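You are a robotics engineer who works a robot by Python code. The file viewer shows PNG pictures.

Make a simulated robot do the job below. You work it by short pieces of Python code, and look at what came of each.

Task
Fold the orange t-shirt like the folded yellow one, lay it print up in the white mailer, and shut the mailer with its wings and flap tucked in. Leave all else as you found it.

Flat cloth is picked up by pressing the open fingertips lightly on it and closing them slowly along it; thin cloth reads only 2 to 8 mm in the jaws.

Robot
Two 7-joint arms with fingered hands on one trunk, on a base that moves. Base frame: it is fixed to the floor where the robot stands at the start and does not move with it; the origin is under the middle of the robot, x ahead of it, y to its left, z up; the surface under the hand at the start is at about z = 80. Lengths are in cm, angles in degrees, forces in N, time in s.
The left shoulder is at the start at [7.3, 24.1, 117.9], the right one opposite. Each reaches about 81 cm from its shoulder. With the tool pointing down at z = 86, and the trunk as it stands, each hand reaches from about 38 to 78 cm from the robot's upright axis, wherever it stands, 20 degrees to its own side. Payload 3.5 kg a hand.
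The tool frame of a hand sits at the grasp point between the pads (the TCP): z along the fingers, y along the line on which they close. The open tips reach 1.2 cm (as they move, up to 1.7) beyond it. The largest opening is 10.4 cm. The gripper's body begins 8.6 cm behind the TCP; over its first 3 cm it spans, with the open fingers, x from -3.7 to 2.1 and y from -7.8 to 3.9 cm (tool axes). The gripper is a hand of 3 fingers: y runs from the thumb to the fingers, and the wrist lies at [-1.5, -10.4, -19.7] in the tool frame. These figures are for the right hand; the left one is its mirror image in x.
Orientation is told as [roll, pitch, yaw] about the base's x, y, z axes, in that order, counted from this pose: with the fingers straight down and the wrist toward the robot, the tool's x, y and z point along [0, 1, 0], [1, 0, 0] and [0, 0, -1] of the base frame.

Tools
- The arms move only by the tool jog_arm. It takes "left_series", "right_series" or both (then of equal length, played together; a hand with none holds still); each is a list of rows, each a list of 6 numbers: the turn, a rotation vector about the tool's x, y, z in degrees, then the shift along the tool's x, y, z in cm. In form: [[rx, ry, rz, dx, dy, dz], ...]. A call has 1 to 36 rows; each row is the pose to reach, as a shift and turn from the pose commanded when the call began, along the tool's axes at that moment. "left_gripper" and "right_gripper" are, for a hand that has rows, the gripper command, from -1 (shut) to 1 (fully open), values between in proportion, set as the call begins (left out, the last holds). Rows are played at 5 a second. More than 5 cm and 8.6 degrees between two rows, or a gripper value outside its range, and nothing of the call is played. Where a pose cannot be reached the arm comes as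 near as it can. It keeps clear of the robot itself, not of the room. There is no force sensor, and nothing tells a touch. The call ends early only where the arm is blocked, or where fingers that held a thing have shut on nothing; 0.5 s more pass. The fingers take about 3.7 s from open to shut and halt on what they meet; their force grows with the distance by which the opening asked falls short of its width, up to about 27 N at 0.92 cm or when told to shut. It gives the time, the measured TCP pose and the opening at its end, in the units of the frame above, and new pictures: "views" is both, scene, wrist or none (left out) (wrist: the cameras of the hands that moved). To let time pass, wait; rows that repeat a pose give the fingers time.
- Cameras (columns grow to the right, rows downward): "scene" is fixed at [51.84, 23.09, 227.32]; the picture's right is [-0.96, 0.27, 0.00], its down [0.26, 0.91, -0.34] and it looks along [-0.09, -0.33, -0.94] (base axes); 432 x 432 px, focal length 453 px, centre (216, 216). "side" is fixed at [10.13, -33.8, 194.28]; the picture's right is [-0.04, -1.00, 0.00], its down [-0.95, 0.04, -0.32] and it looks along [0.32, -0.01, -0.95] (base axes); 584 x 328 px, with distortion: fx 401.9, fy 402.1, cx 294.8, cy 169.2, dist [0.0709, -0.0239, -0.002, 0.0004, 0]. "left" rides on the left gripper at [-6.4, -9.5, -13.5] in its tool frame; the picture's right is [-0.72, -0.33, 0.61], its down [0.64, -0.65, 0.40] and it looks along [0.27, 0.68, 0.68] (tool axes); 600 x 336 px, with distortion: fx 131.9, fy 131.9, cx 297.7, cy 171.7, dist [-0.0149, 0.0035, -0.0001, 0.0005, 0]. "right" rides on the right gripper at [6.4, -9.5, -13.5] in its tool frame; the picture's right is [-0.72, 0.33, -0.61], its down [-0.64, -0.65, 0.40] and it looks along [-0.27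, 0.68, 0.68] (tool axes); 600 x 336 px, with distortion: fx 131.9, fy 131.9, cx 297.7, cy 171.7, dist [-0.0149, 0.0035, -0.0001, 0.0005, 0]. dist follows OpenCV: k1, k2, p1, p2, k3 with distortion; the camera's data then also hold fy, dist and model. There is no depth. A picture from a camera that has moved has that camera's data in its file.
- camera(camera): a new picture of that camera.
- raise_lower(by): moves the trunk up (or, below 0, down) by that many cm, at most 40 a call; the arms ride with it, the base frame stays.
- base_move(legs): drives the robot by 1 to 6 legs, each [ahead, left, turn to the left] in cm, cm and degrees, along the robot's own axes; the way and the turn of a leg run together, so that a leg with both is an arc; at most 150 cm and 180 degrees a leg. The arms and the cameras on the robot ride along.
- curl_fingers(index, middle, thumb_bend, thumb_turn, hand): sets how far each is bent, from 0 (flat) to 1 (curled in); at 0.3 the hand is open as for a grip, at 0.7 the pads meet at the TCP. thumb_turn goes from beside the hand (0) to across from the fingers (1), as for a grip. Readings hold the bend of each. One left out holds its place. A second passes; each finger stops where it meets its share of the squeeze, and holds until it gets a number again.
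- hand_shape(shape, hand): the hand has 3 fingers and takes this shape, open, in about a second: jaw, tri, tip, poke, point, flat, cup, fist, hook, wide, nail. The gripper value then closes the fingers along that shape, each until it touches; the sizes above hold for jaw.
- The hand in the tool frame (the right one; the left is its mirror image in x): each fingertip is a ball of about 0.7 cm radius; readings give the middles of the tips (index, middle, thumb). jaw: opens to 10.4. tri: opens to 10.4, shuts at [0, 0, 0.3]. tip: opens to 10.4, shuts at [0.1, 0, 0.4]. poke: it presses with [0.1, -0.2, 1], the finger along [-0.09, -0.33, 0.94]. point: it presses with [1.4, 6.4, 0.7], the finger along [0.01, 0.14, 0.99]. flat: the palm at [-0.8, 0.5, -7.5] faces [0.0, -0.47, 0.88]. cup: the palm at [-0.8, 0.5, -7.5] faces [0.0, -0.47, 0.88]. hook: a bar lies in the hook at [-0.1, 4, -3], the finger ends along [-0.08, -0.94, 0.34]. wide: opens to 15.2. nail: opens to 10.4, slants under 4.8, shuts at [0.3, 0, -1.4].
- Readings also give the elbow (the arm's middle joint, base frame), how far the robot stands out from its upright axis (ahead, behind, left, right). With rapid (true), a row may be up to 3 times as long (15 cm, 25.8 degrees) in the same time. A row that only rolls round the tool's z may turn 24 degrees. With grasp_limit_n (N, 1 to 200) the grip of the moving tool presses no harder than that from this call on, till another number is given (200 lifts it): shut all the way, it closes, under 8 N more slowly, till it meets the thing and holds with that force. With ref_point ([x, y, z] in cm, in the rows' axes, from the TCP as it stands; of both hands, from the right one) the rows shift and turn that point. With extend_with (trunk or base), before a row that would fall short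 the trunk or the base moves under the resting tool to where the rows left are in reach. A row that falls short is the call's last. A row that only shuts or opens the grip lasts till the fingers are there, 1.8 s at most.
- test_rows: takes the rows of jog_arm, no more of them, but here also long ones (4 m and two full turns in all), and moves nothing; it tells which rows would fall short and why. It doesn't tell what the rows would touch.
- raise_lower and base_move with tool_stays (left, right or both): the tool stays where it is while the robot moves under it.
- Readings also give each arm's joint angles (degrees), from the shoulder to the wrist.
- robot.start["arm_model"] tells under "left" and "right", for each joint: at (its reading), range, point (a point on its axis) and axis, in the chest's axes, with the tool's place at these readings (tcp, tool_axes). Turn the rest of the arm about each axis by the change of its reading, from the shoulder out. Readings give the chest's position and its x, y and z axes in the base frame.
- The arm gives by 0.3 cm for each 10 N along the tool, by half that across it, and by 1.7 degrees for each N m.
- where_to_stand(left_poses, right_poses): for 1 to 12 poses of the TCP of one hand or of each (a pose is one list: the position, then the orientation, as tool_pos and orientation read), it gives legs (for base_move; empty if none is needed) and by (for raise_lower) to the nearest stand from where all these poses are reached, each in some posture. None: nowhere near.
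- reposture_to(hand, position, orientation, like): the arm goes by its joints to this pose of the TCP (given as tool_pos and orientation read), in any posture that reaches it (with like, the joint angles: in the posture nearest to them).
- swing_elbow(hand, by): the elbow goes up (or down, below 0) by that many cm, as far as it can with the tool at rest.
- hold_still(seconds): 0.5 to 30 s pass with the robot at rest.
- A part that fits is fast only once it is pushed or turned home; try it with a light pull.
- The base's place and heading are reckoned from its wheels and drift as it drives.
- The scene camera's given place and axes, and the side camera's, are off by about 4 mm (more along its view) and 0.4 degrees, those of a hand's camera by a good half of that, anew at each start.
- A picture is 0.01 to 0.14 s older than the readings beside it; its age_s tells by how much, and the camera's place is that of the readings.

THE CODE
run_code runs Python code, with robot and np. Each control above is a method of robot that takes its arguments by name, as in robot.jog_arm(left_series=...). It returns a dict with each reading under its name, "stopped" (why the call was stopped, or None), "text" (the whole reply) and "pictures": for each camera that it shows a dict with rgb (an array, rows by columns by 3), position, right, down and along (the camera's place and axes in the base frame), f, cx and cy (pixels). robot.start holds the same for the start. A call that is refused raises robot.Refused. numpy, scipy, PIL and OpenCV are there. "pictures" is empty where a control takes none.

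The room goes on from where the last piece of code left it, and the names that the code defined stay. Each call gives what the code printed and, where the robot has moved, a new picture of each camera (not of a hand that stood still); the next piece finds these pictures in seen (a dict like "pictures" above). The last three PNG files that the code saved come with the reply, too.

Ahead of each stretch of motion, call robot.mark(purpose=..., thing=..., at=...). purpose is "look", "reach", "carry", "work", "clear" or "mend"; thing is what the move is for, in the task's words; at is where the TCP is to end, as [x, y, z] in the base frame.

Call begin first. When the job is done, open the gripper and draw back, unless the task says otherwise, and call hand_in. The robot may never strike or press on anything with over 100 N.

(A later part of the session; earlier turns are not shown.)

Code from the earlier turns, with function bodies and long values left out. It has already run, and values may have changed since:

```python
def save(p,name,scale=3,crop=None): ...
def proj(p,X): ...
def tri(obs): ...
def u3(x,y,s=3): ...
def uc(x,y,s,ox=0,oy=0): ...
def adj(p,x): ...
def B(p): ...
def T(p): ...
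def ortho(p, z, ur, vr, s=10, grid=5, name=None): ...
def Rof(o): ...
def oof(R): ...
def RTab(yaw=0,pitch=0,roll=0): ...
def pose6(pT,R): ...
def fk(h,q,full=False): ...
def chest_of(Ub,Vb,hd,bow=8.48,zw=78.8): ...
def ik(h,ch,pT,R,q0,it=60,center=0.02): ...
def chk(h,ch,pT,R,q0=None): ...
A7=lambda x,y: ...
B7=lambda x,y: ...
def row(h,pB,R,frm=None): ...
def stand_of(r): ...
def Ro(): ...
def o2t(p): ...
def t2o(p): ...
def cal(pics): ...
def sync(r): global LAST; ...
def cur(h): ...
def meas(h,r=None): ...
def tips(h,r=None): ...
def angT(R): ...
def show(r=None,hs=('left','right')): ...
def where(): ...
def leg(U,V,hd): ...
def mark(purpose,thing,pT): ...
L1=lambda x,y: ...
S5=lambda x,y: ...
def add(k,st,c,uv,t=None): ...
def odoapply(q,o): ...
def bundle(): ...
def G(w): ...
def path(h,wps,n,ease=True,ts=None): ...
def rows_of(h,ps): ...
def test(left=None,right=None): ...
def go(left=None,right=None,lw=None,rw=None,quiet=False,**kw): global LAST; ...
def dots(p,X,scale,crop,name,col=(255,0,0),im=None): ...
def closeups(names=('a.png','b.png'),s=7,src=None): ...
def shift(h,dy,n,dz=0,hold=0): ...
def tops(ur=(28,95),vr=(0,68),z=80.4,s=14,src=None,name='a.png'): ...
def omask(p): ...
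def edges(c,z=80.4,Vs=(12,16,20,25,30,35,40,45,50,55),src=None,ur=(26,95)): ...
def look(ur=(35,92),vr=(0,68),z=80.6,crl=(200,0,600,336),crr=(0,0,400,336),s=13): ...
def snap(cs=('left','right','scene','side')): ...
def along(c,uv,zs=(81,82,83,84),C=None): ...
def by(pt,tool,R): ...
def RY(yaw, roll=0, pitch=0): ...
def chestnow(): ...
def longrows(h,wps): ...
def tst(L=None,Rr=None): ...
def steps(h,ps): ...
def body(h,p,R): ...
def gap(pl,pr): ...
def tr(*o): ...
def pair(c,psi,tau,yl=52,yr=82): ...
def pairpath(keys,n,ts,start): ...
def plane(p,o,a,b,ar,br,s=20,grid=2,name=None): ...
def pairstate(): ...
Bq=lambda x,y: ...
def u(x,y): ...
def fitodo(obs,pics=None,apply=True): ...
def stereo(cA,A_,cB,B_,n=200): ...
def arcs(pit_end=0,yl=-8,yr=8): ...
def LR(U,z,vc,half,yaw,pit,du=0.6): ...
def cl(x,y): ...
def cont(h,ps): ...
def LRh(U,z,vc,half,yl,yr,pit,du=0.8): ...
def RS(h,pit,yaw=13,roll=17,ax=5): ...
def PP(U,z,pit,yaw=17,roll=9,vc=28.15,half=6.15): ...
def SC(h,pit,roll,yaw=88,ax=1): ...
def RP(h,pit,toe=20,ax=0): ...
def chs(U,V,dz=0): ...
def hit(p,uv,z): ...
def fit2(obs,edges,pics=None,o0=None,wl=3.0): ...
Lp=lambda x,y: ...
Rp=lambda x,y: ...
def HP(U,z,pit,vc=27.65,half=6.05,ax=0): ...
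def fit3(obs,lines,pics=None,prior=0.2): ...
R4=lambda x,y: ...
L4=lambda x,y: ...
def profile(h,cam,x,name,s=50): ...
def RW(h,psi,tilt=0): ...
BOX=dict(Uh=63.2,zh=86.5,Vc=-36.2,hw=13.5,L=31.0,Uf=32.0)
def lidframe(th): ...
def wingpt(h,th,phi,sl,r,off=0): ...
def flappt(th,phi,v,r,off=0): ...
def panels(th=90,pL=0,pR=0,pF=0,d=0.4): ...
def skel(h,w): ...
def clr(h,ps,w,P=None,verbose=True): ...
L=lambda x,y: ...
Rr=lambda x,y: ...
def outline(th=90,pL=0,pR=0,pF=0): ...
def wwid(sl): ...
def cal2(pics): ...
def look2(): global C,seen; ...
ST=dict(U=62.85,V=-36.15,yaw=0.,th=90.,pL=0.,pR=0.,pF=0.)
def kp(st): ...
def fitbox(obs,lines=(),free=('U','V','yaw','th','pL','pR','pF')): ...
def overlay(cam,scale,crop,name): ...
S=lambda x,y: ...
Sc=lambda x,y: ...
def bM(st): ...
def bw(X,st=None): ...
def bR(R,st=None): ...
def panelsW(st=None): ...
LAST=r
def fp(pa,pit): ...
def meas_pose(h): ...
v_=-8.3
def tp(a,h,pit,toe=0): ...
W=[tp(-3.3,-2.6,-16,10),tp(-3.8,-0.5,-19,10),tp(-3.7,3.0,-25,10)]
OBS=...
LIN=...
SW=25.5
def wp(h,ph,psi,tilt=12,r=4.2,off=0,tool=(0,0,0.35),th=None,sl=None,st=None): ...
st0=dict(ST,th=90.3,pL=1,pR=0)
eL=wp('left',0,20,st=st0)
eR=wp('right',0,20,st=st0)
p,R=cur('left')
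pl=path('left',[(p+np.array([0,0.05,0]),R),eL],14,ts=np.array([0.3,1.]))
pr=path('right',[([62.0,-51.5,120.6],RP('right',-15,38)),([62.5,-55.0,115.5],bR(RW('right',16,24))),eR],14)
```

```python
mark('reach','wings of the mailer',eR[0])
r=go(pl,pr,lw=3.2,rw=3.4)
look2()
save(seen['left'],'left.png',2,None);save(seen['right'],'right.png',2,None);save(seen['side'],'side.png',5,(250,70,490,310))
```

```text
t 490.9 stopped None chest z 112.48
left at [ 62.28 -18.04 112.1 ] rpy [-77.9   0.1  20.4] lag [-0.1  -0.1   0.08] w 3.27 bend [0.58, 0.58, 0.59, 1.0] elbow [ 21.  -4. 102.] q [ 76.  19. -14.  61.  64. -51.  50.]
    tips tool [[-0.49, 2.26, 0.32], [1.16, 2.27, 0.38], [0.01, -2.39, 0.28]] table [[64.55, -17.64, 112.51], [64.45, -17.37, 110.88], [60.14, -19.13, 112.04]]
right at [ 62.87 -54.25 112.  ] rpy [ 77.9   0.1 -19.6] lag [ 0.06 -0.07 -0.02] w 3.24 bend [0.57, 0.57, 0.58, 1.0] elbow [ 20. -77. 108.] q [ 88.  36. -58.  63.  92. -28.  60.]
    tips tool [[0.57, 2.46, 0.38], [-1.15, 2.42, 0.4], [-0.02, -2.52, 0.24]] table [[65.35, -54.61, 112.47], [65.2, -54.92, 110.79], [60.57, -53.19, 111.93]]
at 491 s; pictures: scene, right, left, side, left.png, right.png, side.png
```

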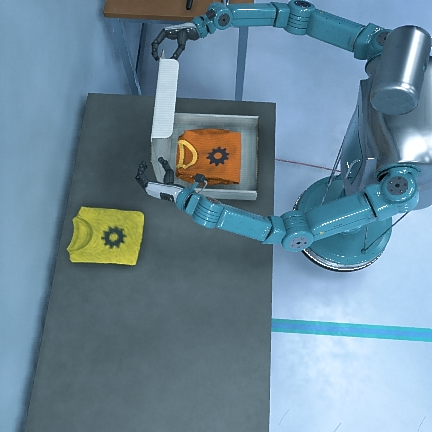

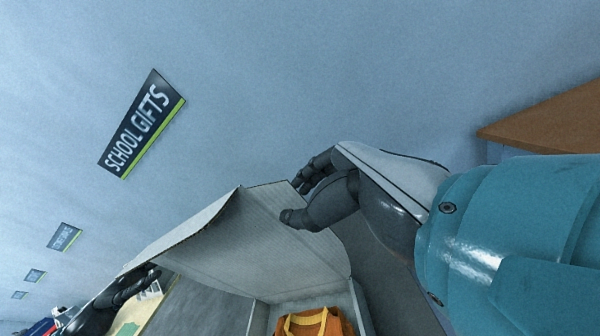

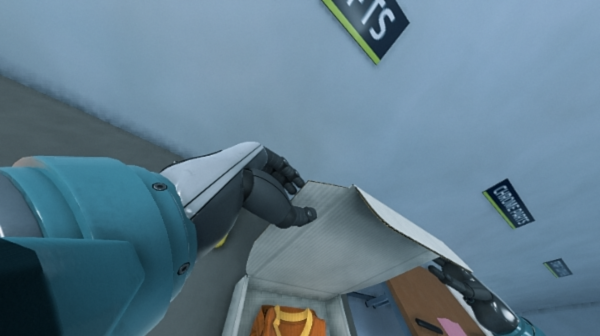

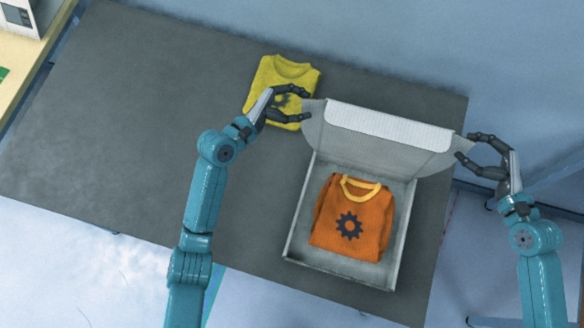

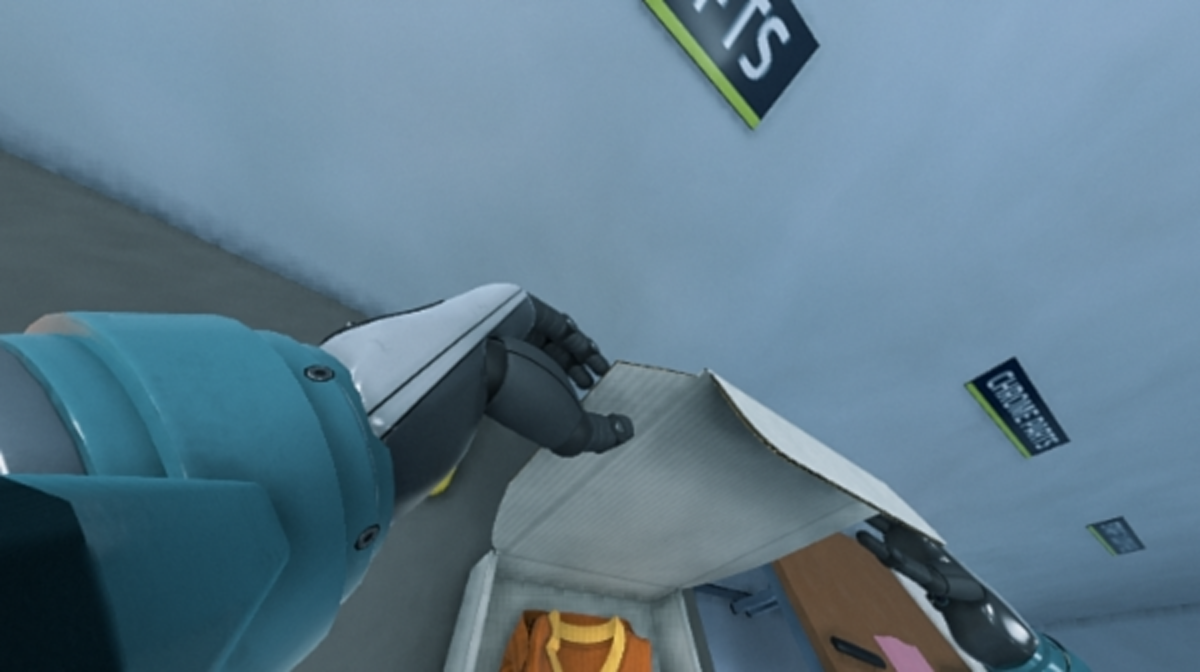

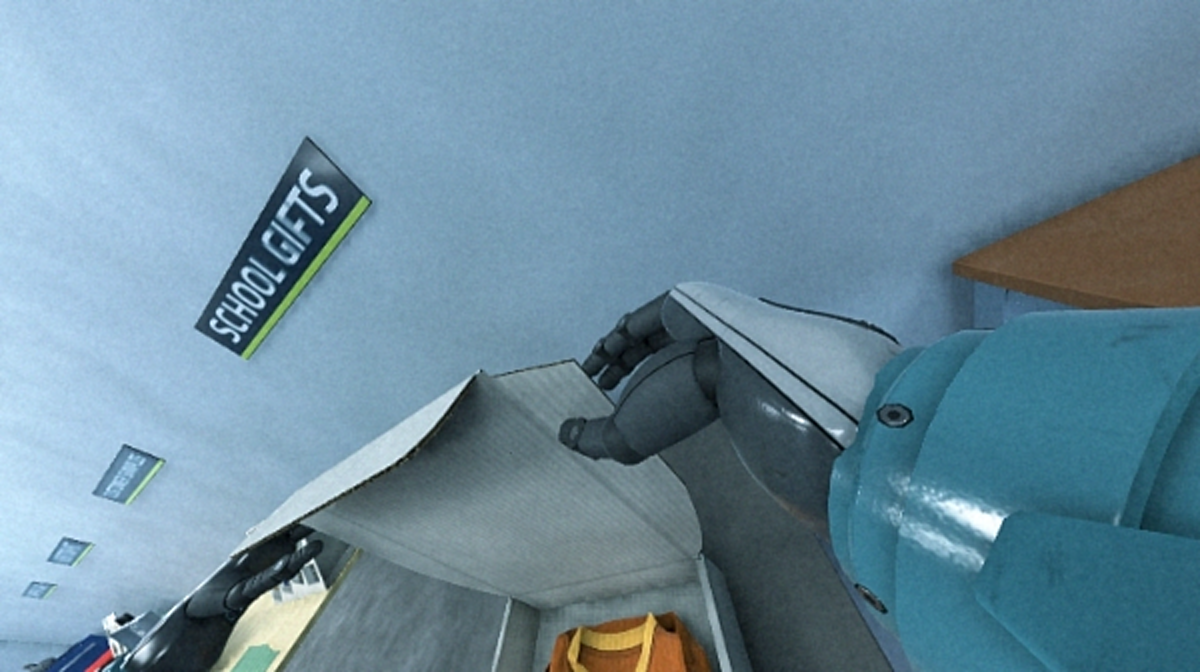

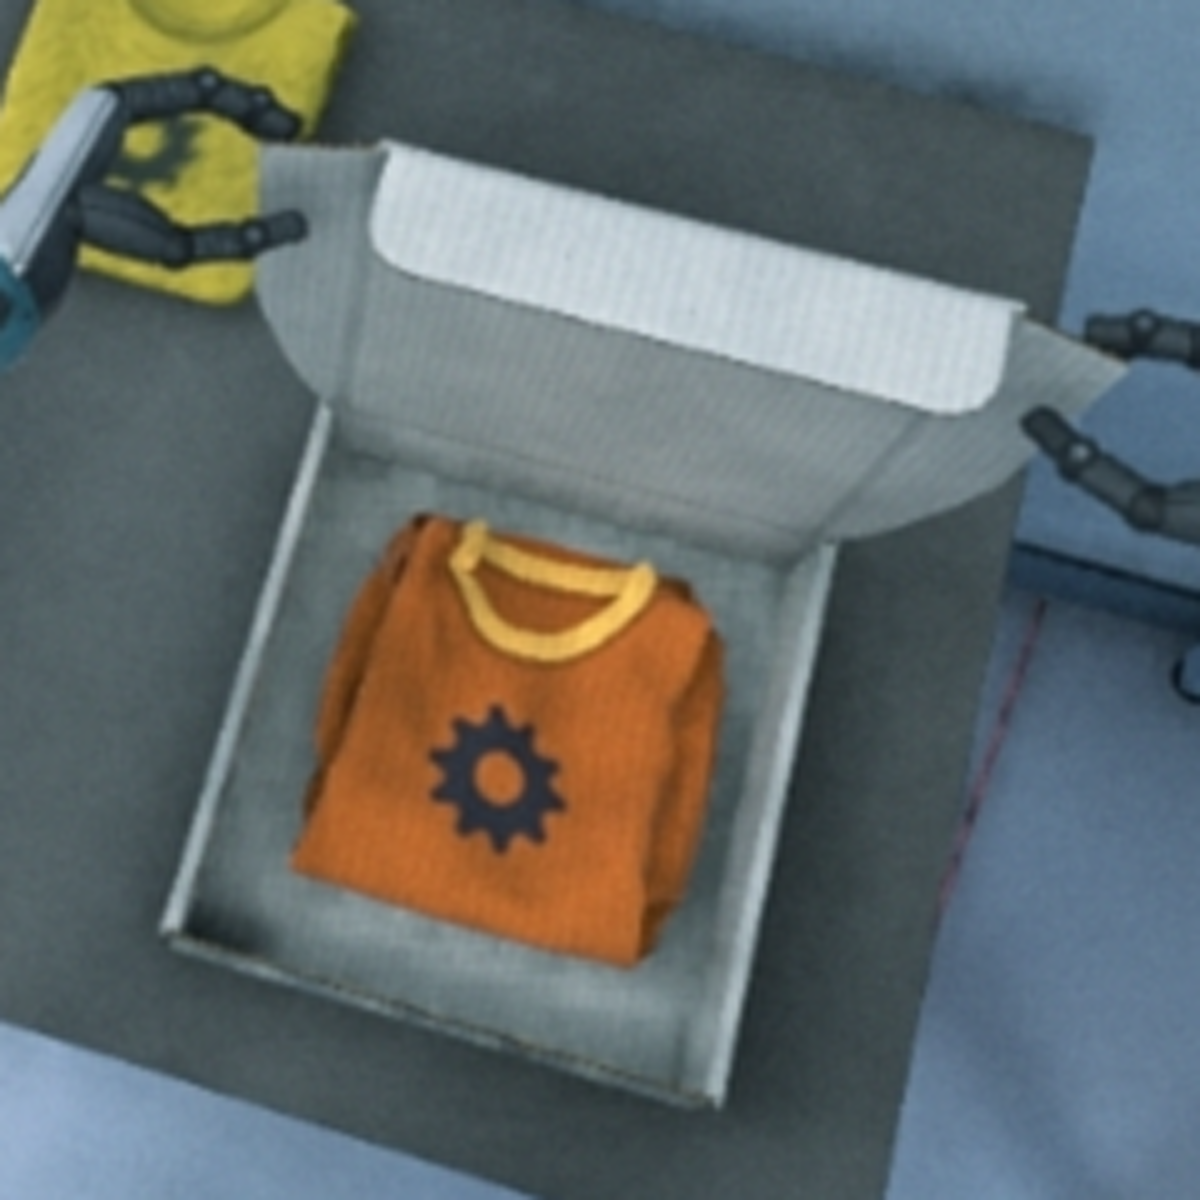

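```python
OBS=[('bfl',S(160,937)),('bfr',S(725,1109)),('hL',S(324,402)),('hR',S(829,543)),('hL',L(491,551)),('hR',L(686,590)),('hL',Rr(509,597)),('hR',Rr(702,557)),
 ('wL',L(617,361)),('wL',S(260,144)),('wR',Rr(574,360)),('wR',S(1131,369)),('nL',L(707,370)),('nL',S(385,141)),('nR',Rr(480,371)),('nR',S(1027,304))]
LIN=[(('fL','fR'),L(820,476)),(('fL','fR'),Rr(340,495)),(('fL','fR'),S(700,349))]
fitbox(OBS,LIN,free=('U','V','yaw','th','pL','pR','pF'))
for h,k in(('left','pL'),('right','pR')):
    p,R=meas(h)
    for r_ in(0,4.2,5.65): X=bw(wingpt(h,ST['th'],ST[k],SW,r_));print(h,r_,X.round(2),(R.T@B(X-p)).round(2))
```

```text
{'U': 62.57, 'V': -36.04, 'yaw': 0.8, 'th': 90.45, 'pL': 4.44, 'pR': 1.44, 'pF': 90.29, 'dz': 0.0, 'pitch': 0.0, 'roll': 0.0} res [ 0.5  0.2 -0.9  0.2  0.8  1.4  0.4  0.6  1.8  0.7 -3.1 -0.4  0.8 -0.4 -2.  -0.2 -0.5 -0.7 -0.9  1.2  0.5  0.1  0.5  0.1  0.1 -1.8 -0.3  0.6  0.9 -0.2 -0.9
  0.5  0.9 -0.9 -0.3]
left 0 [ 62.58 -22.44 111.95] [-0.74 -1.25  4.17]
left 4.2 [ 62.2  -18.26 111.95] [ 0.11 -0.15  0.21]
left 5.65 [ 62.07 -16.82 111.95] [ 0.4   0.23 -1.16]
right 0 [ 62.96 -49.64 111.95] [ 0.86 -1.45  4.29]
right 4.2 [ 62.92 -53.84 111.95] [ 0.03 -0.09  0.4 ]
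right 5.65 [ 62.9  -55.29 111.95] [-0.25  0.38 -0.94]
at 491 s; pictures: none, as the robot has not moved
```

```python
mark('work','wings of the mailer',wp('right',75,80)[0])
r=go([cur('left')],[cur('right')],lw=0,rw=0,grasp_limit_n=15)
look2()
save(seen['left'],'left.png',2,None);save(seen['right'],'right.png',2,None);save(seen['side'],'side.png',5,(250,70,490,310))
```

```text
t 492.9 stopped None chest z 112.48
left at [ 62.28 -18.08 112.08] rpy [-77.9   0.1  20.3] lag [-0.11 -0.14  0.06] w 0.0 bend [0.71, 0.7, 0.7, 1.0] elbow [ 21.  -4. 102.] q [ 76.  19. -14.  61.  64. -51.  50.]
    tips tool [[-0.7, 0.45, 0.44], [1.1, 0.52, 0.45], [0.0, -0.83, 0.25]] table [[62.9, -18.47, 112.67], [62.83, -18.1, 110.91], [61.58, -18.6, 112.03]]
right at [ 62.85 -54.14 111.99] rpy [ 77.9   0.1 -19.5] lag [ 0.04  0.04 -0.03] w 0.0 bend [0.7, 0.7, 0.7, 1.0] elbow [ 20. -77. 108.] q [ 88.  36. -58.  63.  92. -28.  60.]
    tips tool [[0.44, 0.51, 0.43], [-1.19, 0.73, 0.38], [0.02, -0.65, 0.28]] table [[63.5, -53.82, 112.33], [63.58, -54.26, 110.75], [62.33, -53.66, 111.95]]
at 493 s; pictures: scene, right, left, side, left.png, right.png, side.png
```

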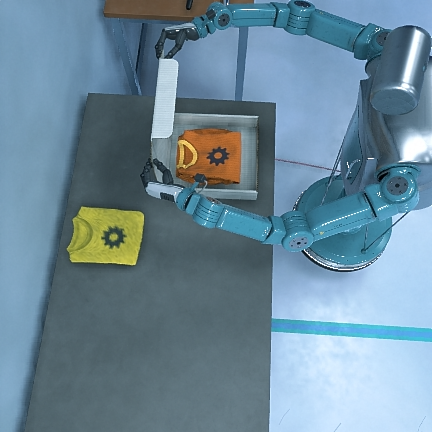

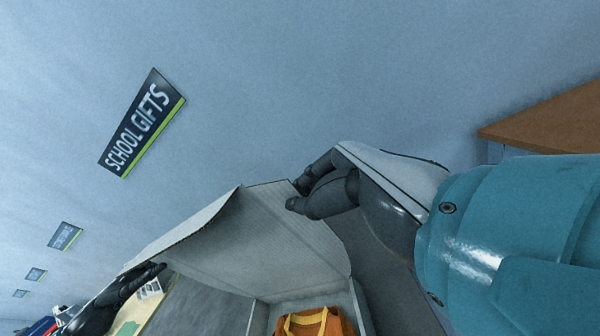

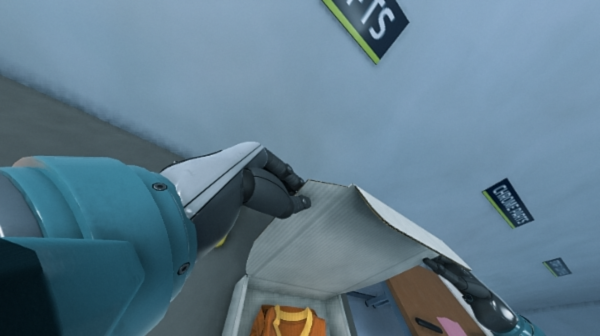

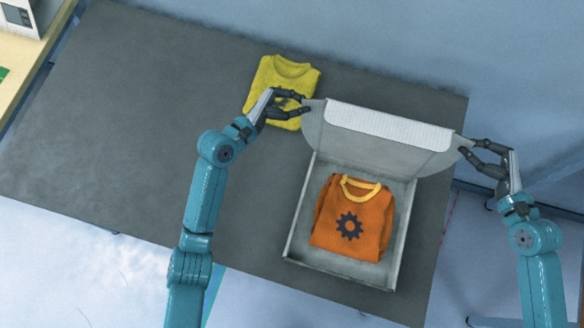

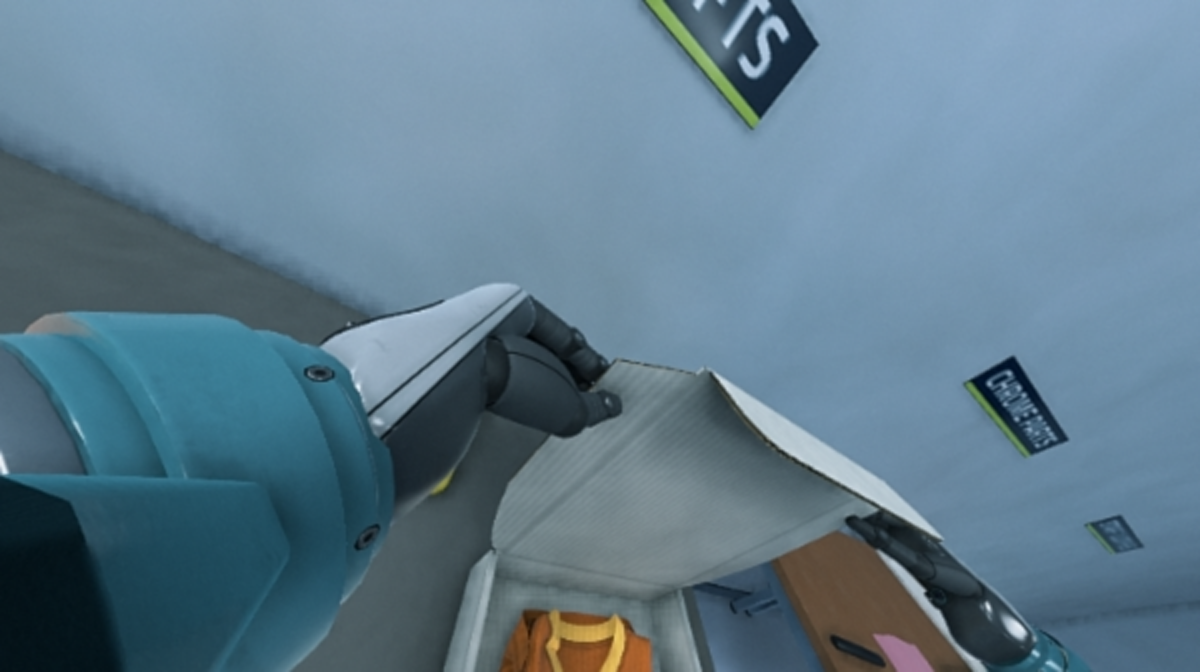

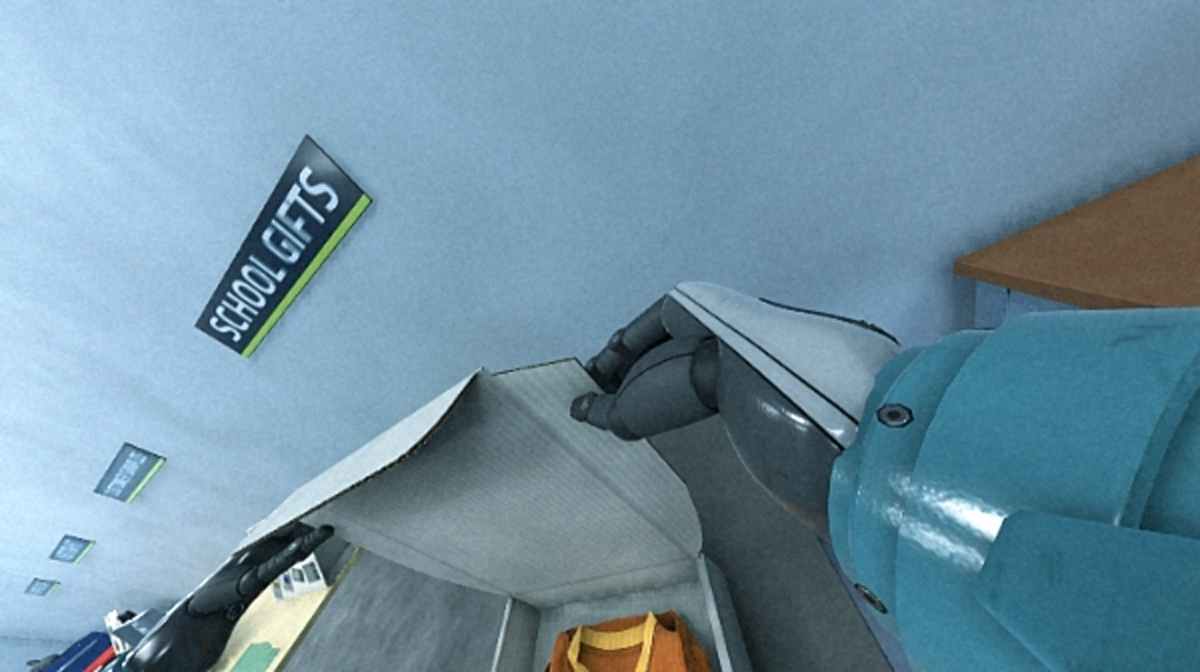

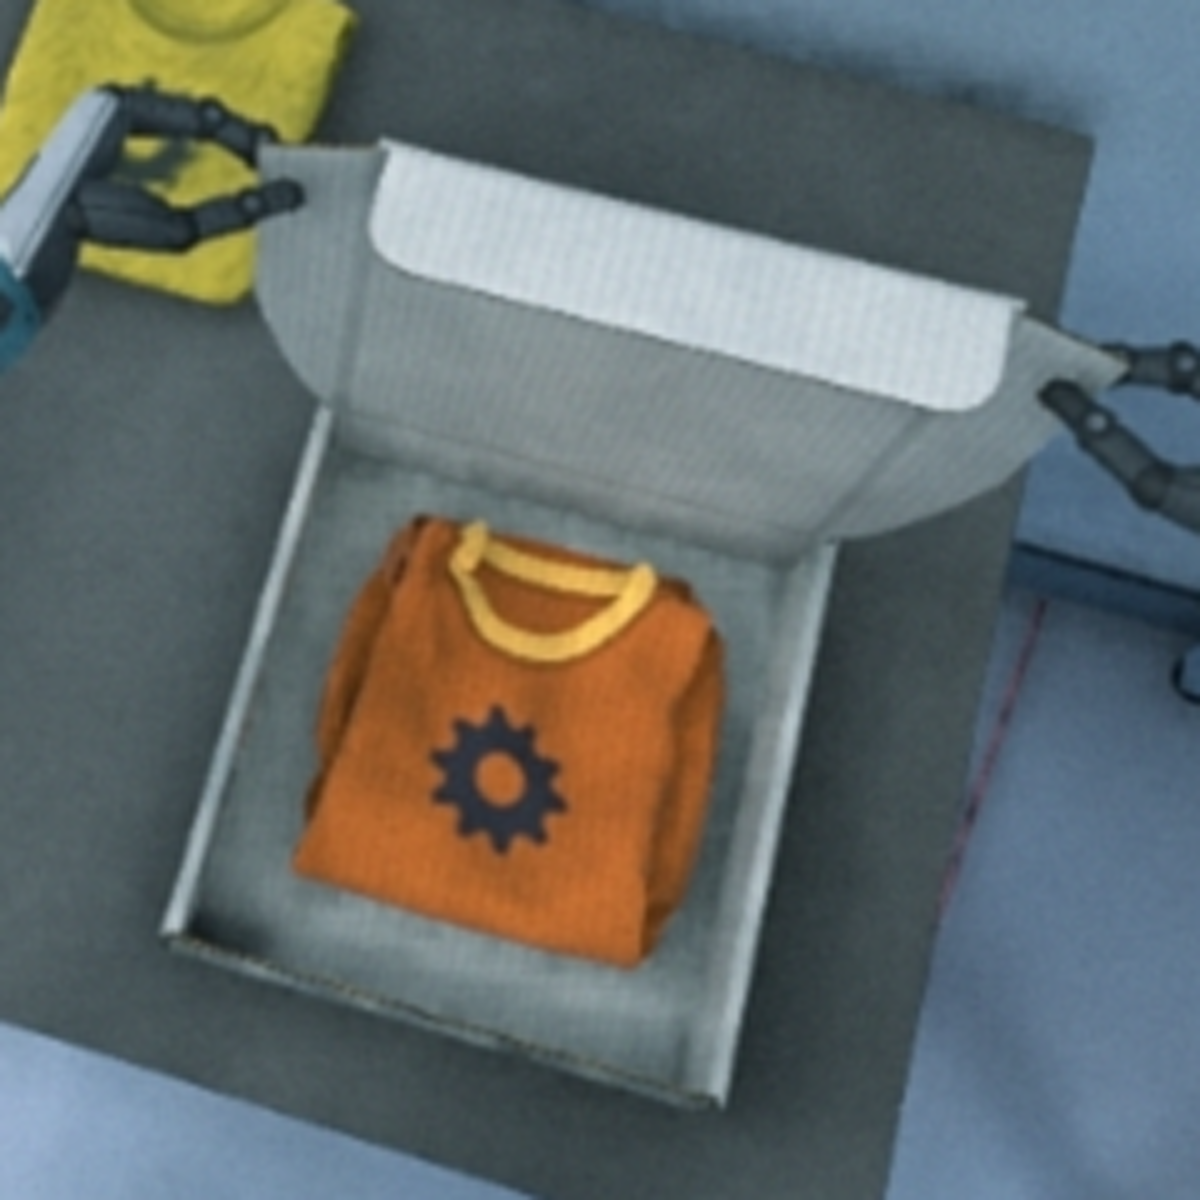

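```python
PL_=(0,-0.15,0.35);PR_=(0,0,0.35)
SCH=[(13,36),(28,51),(46,64),(66,74),(84,79)]
pl=path('left',[wp('left',a,b,12,4.15,0,PL_) for a,b in SCH],15);pr=path('right',[wp('right',a,b,12,4.2,0,PR_) for a,b in SCH],15)
print(steps('left',pl),steps('right',pr),gap(pl,pr),pl[0][0],cur('left')[0],pr[0][0],cur('right')[0])
P_=panelsW();P_.pop('wl');P_.pop('wr');clr('left',pl,0,P_);clr('right',pr,0,P_)
if test(pl,pr):
    r=go(pl,pr)
    look2()
    save(seen['left'],'left.png',2,None);save(seen['right'],'right.png',2,None);save(seen['side'],'side.png',5,(250,70,490,310))
```

```text
(np.float64(0.7), np.float64(4.92)) (np.float64(0.71), np.float64(4.9)) [33.1 33.1 33.1 32.5 31.5 30.4 29.2 28.  26.6 23.5 20.  16.  12.1  8.5  5.4] [ 62.28 -17.94 112.02] [ 62.38 -17.94 112.02] [ 62.69 -54.18 112.02] [ 62.81 -54.18 112.02]
left ['3.5 th/lid', '3.5 th/lid', '3.4 th/lid', '3.4 th/lid', '3.4 th/lid', '3.4 th/lid', '3.4 th/lid', '3.4 th/lid', '3.4 th/lid', '3.4 th/lid', '3.4 th/lid', '3.4 th/lid', '3.4 th/lid', '3.4 in/lid', '3.2 in/lid']
right ['3.3 th/lid', '3.3 th/lid', '3.3 th/lid', '3.3 th/lid', '3.2 th/lid', '3.2 th/lid', '3.2 th/lid', '3.2 th/lid', '3.2 th/lid', '3.3 th/lid', '3.3 th/lid', '3.3 th/lid', '3.4 th/lid', '3.3 in/lid', '3.2 in/lid']
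['every row is in reach']
t 496.3 stopped None chest z 112.44
left at [ 58.06 -21.5  112.18] rpy [-78.2   0.   80.2] lag [-0.08  0.36  0.13] w 0.03 bend [0.7, 0.7, 0.69, 1.0] elbow [ 21. -11.  99.] q [ 72.   6. -40.  88. -27. -88. 134.]
    tips tool [[-0.69, 0.65, 0.38], [1.18, 0.58, 0.42], [-0.13, -0.65, 0.21]] table [[58.68, -20.94, 112.78], [58.33, -20.95, 110.94], [58.18, -22.18, 112.26]]
right at [ 58.46 -50.74 112.09] rpy [ 78.3  -0.1 -79. ] lag [ 0.   -0.53  0.03] w 0.15 bend [0.7, 0.7, 0.71, 1.0] elbow [ 24. -67. 104.] q [ 84.  16. -60.  88. -11. -95. 150.]
    tips tool [[0.42, 0.57, 0.43], [-1.01, 0.66, 0.27], [-0.01, -0.57, 0.16]] table [[59.07, -51.2, 112.42], [58.65, -51.38, 111.05], [58.5, -50.15, 112.05]]
at 496 s; pictures: scene, right, left, side, left.png, right.png, side.png
```

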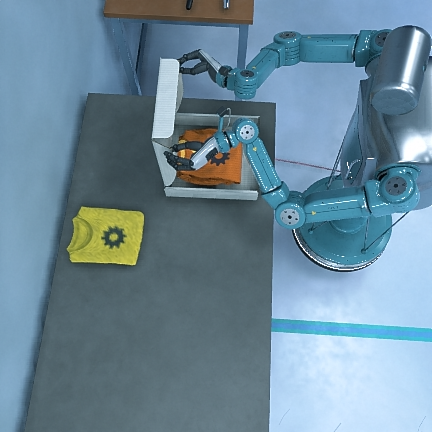

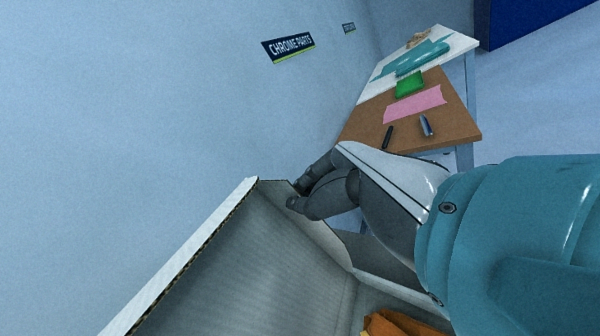

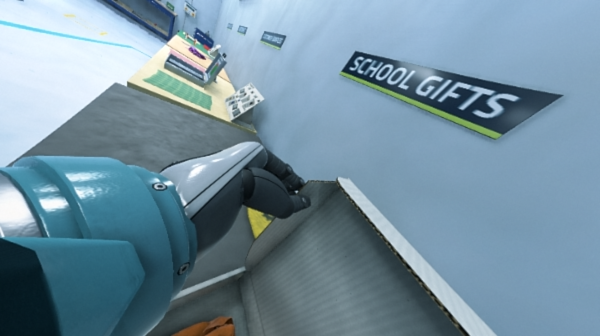

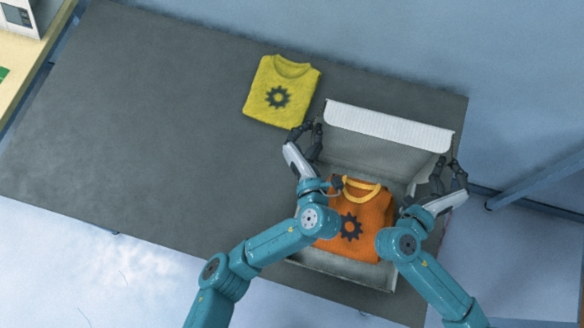

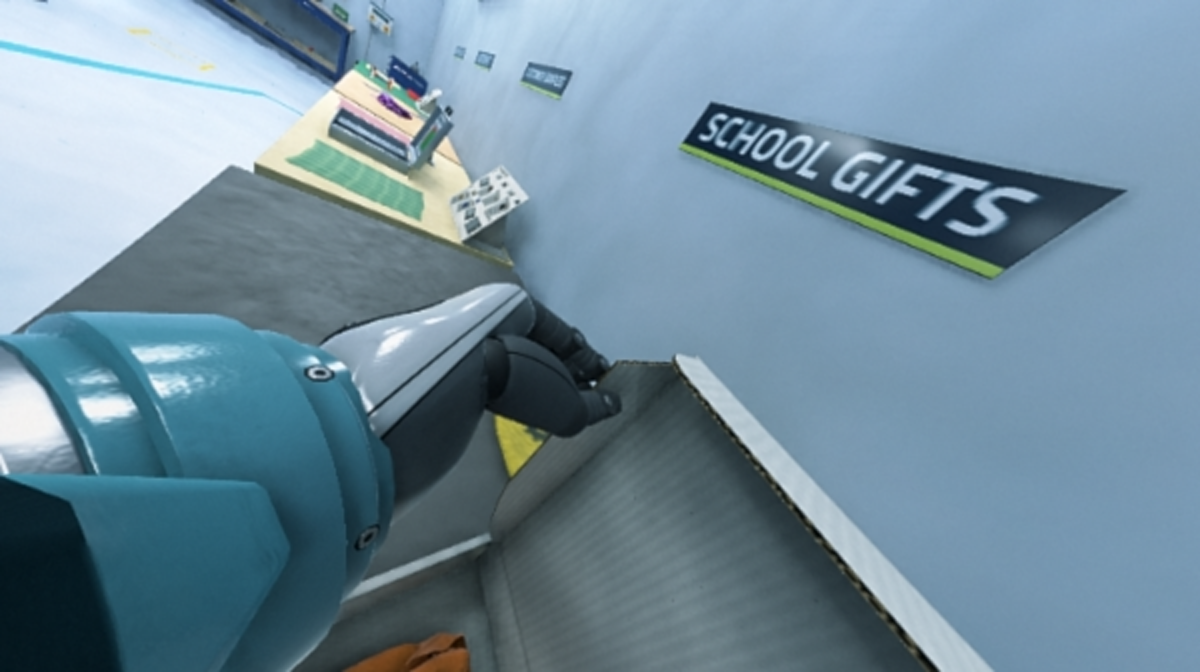

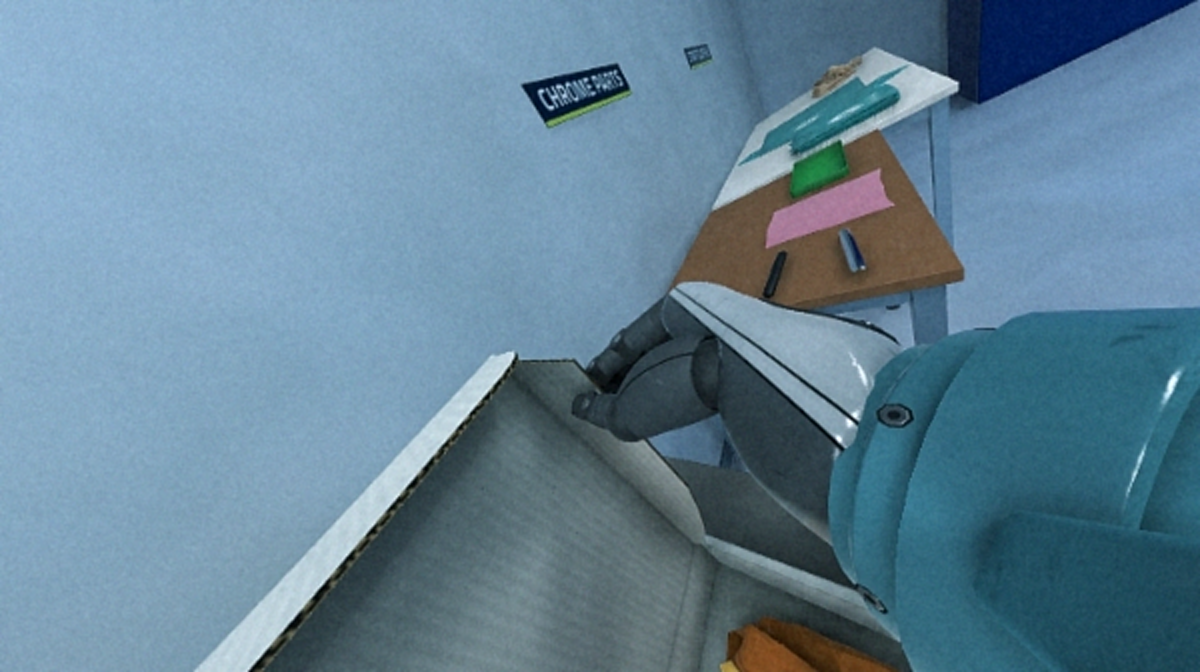

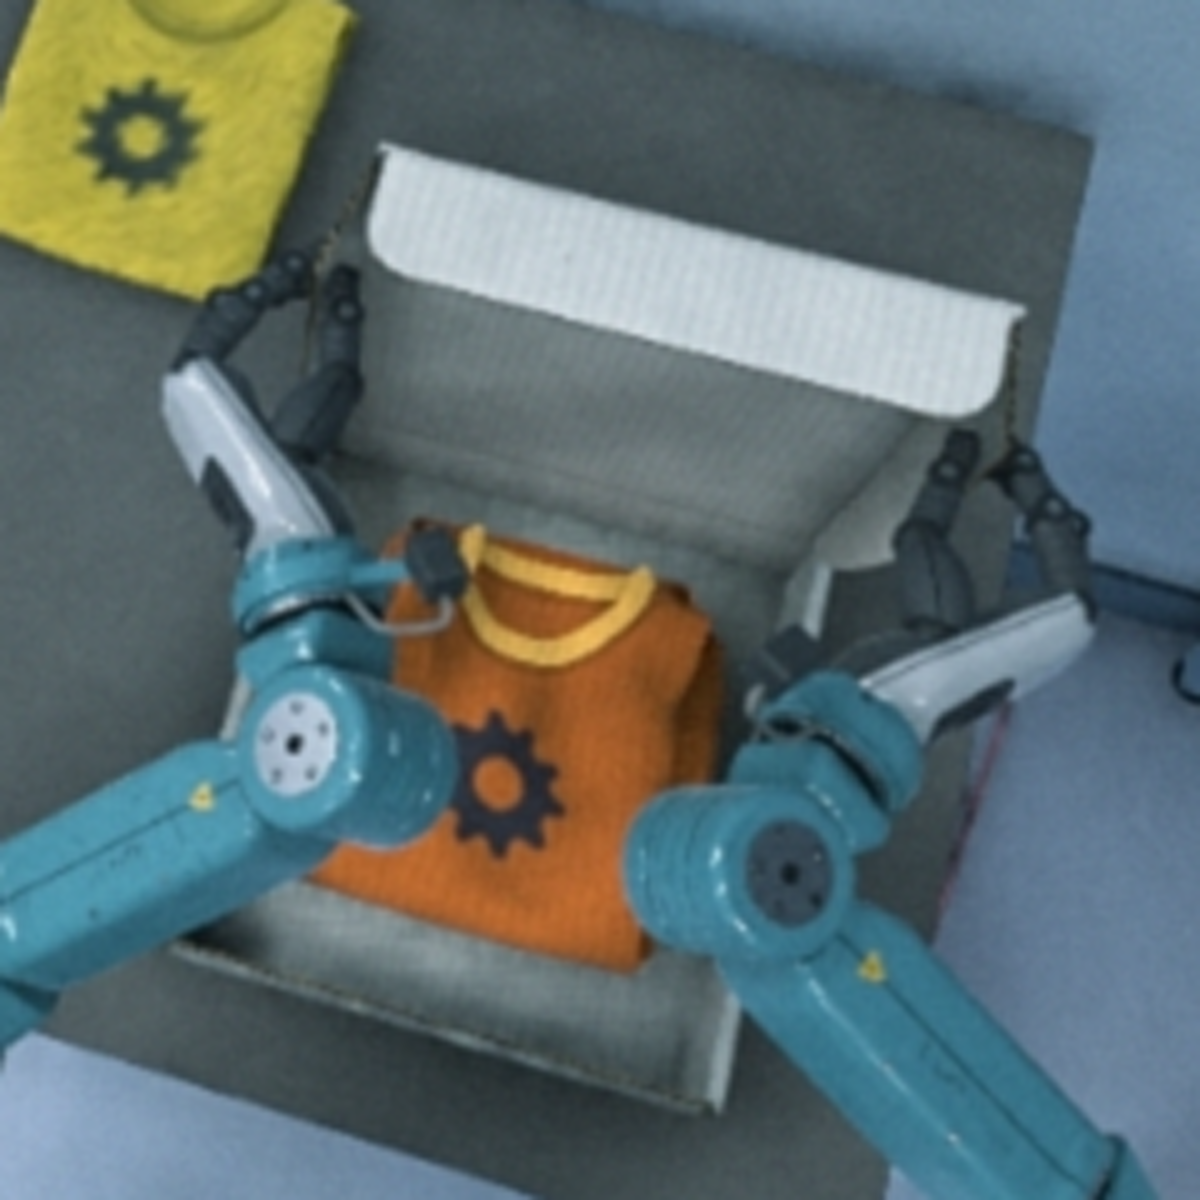

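```python
ST.update(pL=75,pR=75)
OBS=[('bfr',S(724,1113)),('hL',L(489,538)),('hR',Rr(702,540)),
 ('wL',L(613,362)),('wR',Rr(574,360)),('nL',L(675,356)),('nL',S(381,145)),('nR',Rr(514,352)),('nR',S(1026,309)),('wR2',Rr(688,489)),('wL2',L(500,497))]
LIN=[(('fL','fR'),L(850,577)),(('fL','fR'),Rr(340,582)),(('fL','fR'),S(700,353))]
fitbox(OBS[:-2],LIN,free=('U','V','yaw','th','pL','pR','pF'))
def wloc(h,X,st=None):
    """table point -> (s along lid, depth below lid, lateral outside crease)"""
    st=st or ST;O,s,n=lidframe(st['th']);Xm=(np.array(X)-np.array([st['U'],st['V'],80+st['dz']]))@bM(st)+np.array([BOX['Uh'],BOX['Vc'],80.])-O
    return np.array([Xm@s,-Xm@n,(Xm[1] if h=='left' else -Xm[1])-BOX['hw']])
for h in('left','right'): print(h,[wloc(h,x).round(2) for x in tips(h,LAST)])
```

```text
{'U': 61.6, 'V': -36.06, 'yaw': 1.85, 'th': 91.6, 'pL': 76.21, 'pR': 76.51, 'pF': 91.11, 'dz': 0.0, 'pitch': 0.0, 'roll': 0.0} res [  1.    2.8   0.2  -1.4   0.1  -1.7   0.9  -0.4   1.    0.4  11.    0.5  -0.3   2.2 -10.3   3.5  -0.9  -0.    0.6  -0.4  -0.9]
left [array([26.25,  3.17,  1.6 ]), array([24.4 ,  3.47,  1.6 ]), array([25.72,  3.69,  0.38])]
right [array([25.87,  3.75,  1.46]), array([24.49,  4.14,  1.62]), array([25.49,  4.27,  0.39])]
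at 496 s; pictures: none, as the robot has not moved
```

```python
ST.update(U=62.5,yaw=0.8,th=90)
OBS=[('bfr',S(724,1113)),('hL',L(489,538)),('hR',Rr(702,540)),('wL',L(613,362)),('wR',Rr(574,360)),('nL',S(383,145)),('nR',S(1026,309))]
fitbox(OBS,LIN,free=('U','V','yaw','th','pL','pR','pF'))
for h in('left','right'): print(h,[wloc(h,x).round(2) for x in tips(h,LAST)])
def itip(h,w): return np.array([0.58 if h=='right' else -0.6,np.interp(w,[0,3.3,5,10.4],[0.6,2.35,3.19,5.9]),0.4])
def ipose(h,th,ph,psi,tilt,w,r,sl,off=0.6,st=None):
    st=st or ST
    return by(bw(wingpt(h,th,ph,sl,r,off),st),itip(h,w),bR(RW(h,psi,tilt),st))
N=14;WO=6.3
def stage(h,s0,r0):
    out=[]
    for k in range(1,N+1):
        u=k/N;e=0.5*u+0.5*(3*u*u-2*u**3);w=min(WO,0.56*k)
        out.append(ipose(h,ST['th'],84+(104-84)*min(1,e*1.2),79+(22-79)*e,12+(25-12)*e,w,r0-0.6*e,s0))
    return out
pl=stage('left',26.15,3.95);pr=stage('right',26.0,4.05)
print(steps('left',pl),steps('right',pr),gap(pl,pr),pl[0][0],cur('left')[0],pr[0][0],cur('right')[0])
ws=[min(WO,0.56*k) for k in range(1,N+1)]
P_=panelsW(dict(ST,pL=95,pR=95))
clr('left',pl,ws,P_);P_.pop('wl');P_.pop('wr');clr('left',pl,ws,P_);test(pl,pr)
```

```text
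{'U': 61.62, 'V': -36.03, 'yaw': 1.74, 'th': 91.86, 'pL': 76.3, 'pR': 75.81, 'pF': 91.84, 'dz': 0.0, 'pitch': 0.0, 'roll': 0.0} res [ 0.6  2.7  0.4 -1.6  0.1 -1.6  1.9 -0.5  0.4  0.2 -0.5  1.4 -0.9 -0.6  0.6 -0.5 -0.3]
left [array([26.23,  3.34,  1.58]), array([24.38,  3.63,  1.58]), array([25.7 ,  3.86,  0.36])]
right [array([25.85,  3.85,  1.48]), array([24.47,  4.24,  1.65]), array([25.47,  4.37,  0.42])]
(np.float64(0.85), np.float64(5.2)) (np.float64(0.37), np.float64(5.2)) [ 6.4  8.2 10.4 12.9 14.5 16.3 17.3 17.9 18.6 19.4 20.2 21.1 21.6 21.9] [ 57.49 -22.37 112.21] [ 58.14 -21.86 112.05] [ 58.22 -49.94 112.09] [ 58.46 -50.21 112.06]
left ['-0.3 th/wl', '0.3 th/wl', '0.3 in/wl', '0.1 in/wl', '-0.0 in/wl', '-0.2 in/wl', '-0.3 in/wl', '-0.4 in/wl', '-0.6 in/wl', '-0.7 in/wl', '-0.8 in/wl', '-0.7 in/wl', '-0.7 in/wl', '-0.7 in/wl']
left ['3.2 in/lid', '3.2 in/lid', '3.1 in/lid', '3.1 in/lid', '3.0 in/lid', '3.0 in/lid', '2.9 in/lid', '2.8 in/lid', '2.8 in/lid', '2.7 in/lid', '2.7 in/lid', '2.6 in/lid', '2.6 in/lid', '2.5 in/lid']
['every row is in reach']
at 496 s; pictures: scene, side
```

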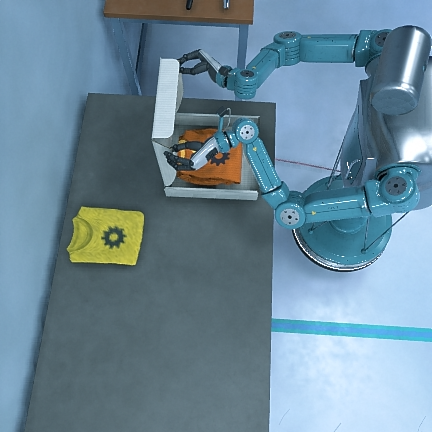

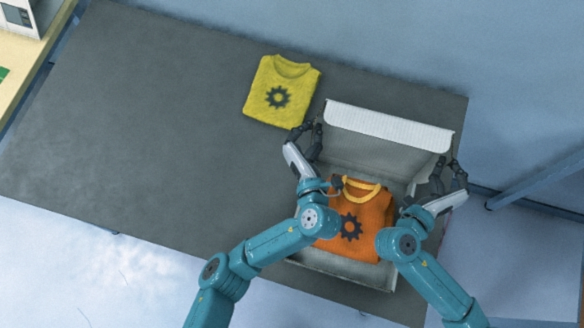

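```python
ST.update(U=62.35,V=-36.04,yaw=0.9,th=90.4,pL=76,pR=76,pF=90.5)
def stage(h,s0,r0):
    out=[]
    for k in range(1,N+1):
        u=k/N;e=0.5*u+0.5*(3*u*u-2*u**3);w=min(WO,0.56*k)
        out.append(ipose(h,ST['th'],83+(109-83)*min(1,e*1.15),79+(24-79)*e,12+(25-12)*e,w,r0-0.55*e,s0))
    return out
pl=stage('left',26.15,3.95);pr=stage('right',26.0,3.95)
print(pl[0][0],cur('left')[0],pr[0][0],cur('right')[0])
if test(pl,pr):
    r=go(pl,pr,lw=WO,rw=WO)
    look2()
    for h in('left','right'): print(h,[wloc(h,x).round(2) for x in tips(h,LAST)])
    save(seen['left'],'left.png',2,None);save(seen['right'],'right.png',2,None);save(seen['side'],'side.png',5,(250,70,490,310))
```

```text
[ 57.75 -22.27 112.13] [ 58.14 -21.86 112.05] [ 58.19 -49.94 112.  ] [ 58.46 -50.21 112.06]
['every row is in reach']
t 499.6 stopped None chest z 112.46
left at [ 55.13 -23.89 112.39] rpy [-65.2  -0.   25.4] lag [-0.05  0.2   0.14] w 6.15 bend [0.5, 0.46, 0.44, 0.99] elbow [ 19.  -0. 102.] q [ 74.  27. -31.  92.  45. -63.  85.]
    tips tool [[-0.6, 3.26, 0.37], [1.12, 3.8, 0.43], [0.04, -3.95, 0.34]] table [[58.32, -23.02, 112.78], [58.53, -22.19, 111.19], [51.69, -25.85, 112.21]]
right at [ 55.63 -48.53 112.18] rpy [ 65.2   0.  -23.7] lag [ 0.07 -0.33  0.06] w 6.06 bend [0.5, 0.46, 0.46, 0.99] elbow [ 20. -78. 107.] q [ 87.  39. -54.  92.  52. -50.  99.]
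    tips tool [[0.55, 3.33, 0.31], [-1.1, 3.87, 0.46], [-0.01, -3.99, 0.33]] table [[58.88, -49.4, 112.55], [59.15, -50.12, 110.99], [52.09, -46.66, 112.03]]
left [array([26.3 ,  4.  , -0.52]), array([24.72,  3.78,  0.31]), array([25.69, 10.68, -3.24])]
right [array([26.07,  3.86, -0.3 ]), array([24.51,  3.59,  0.43]), array([25.51, 10.6 , -3.15])]
at 500 s; pictures: scene, right, left, side, left.png, right.png, side.png
```

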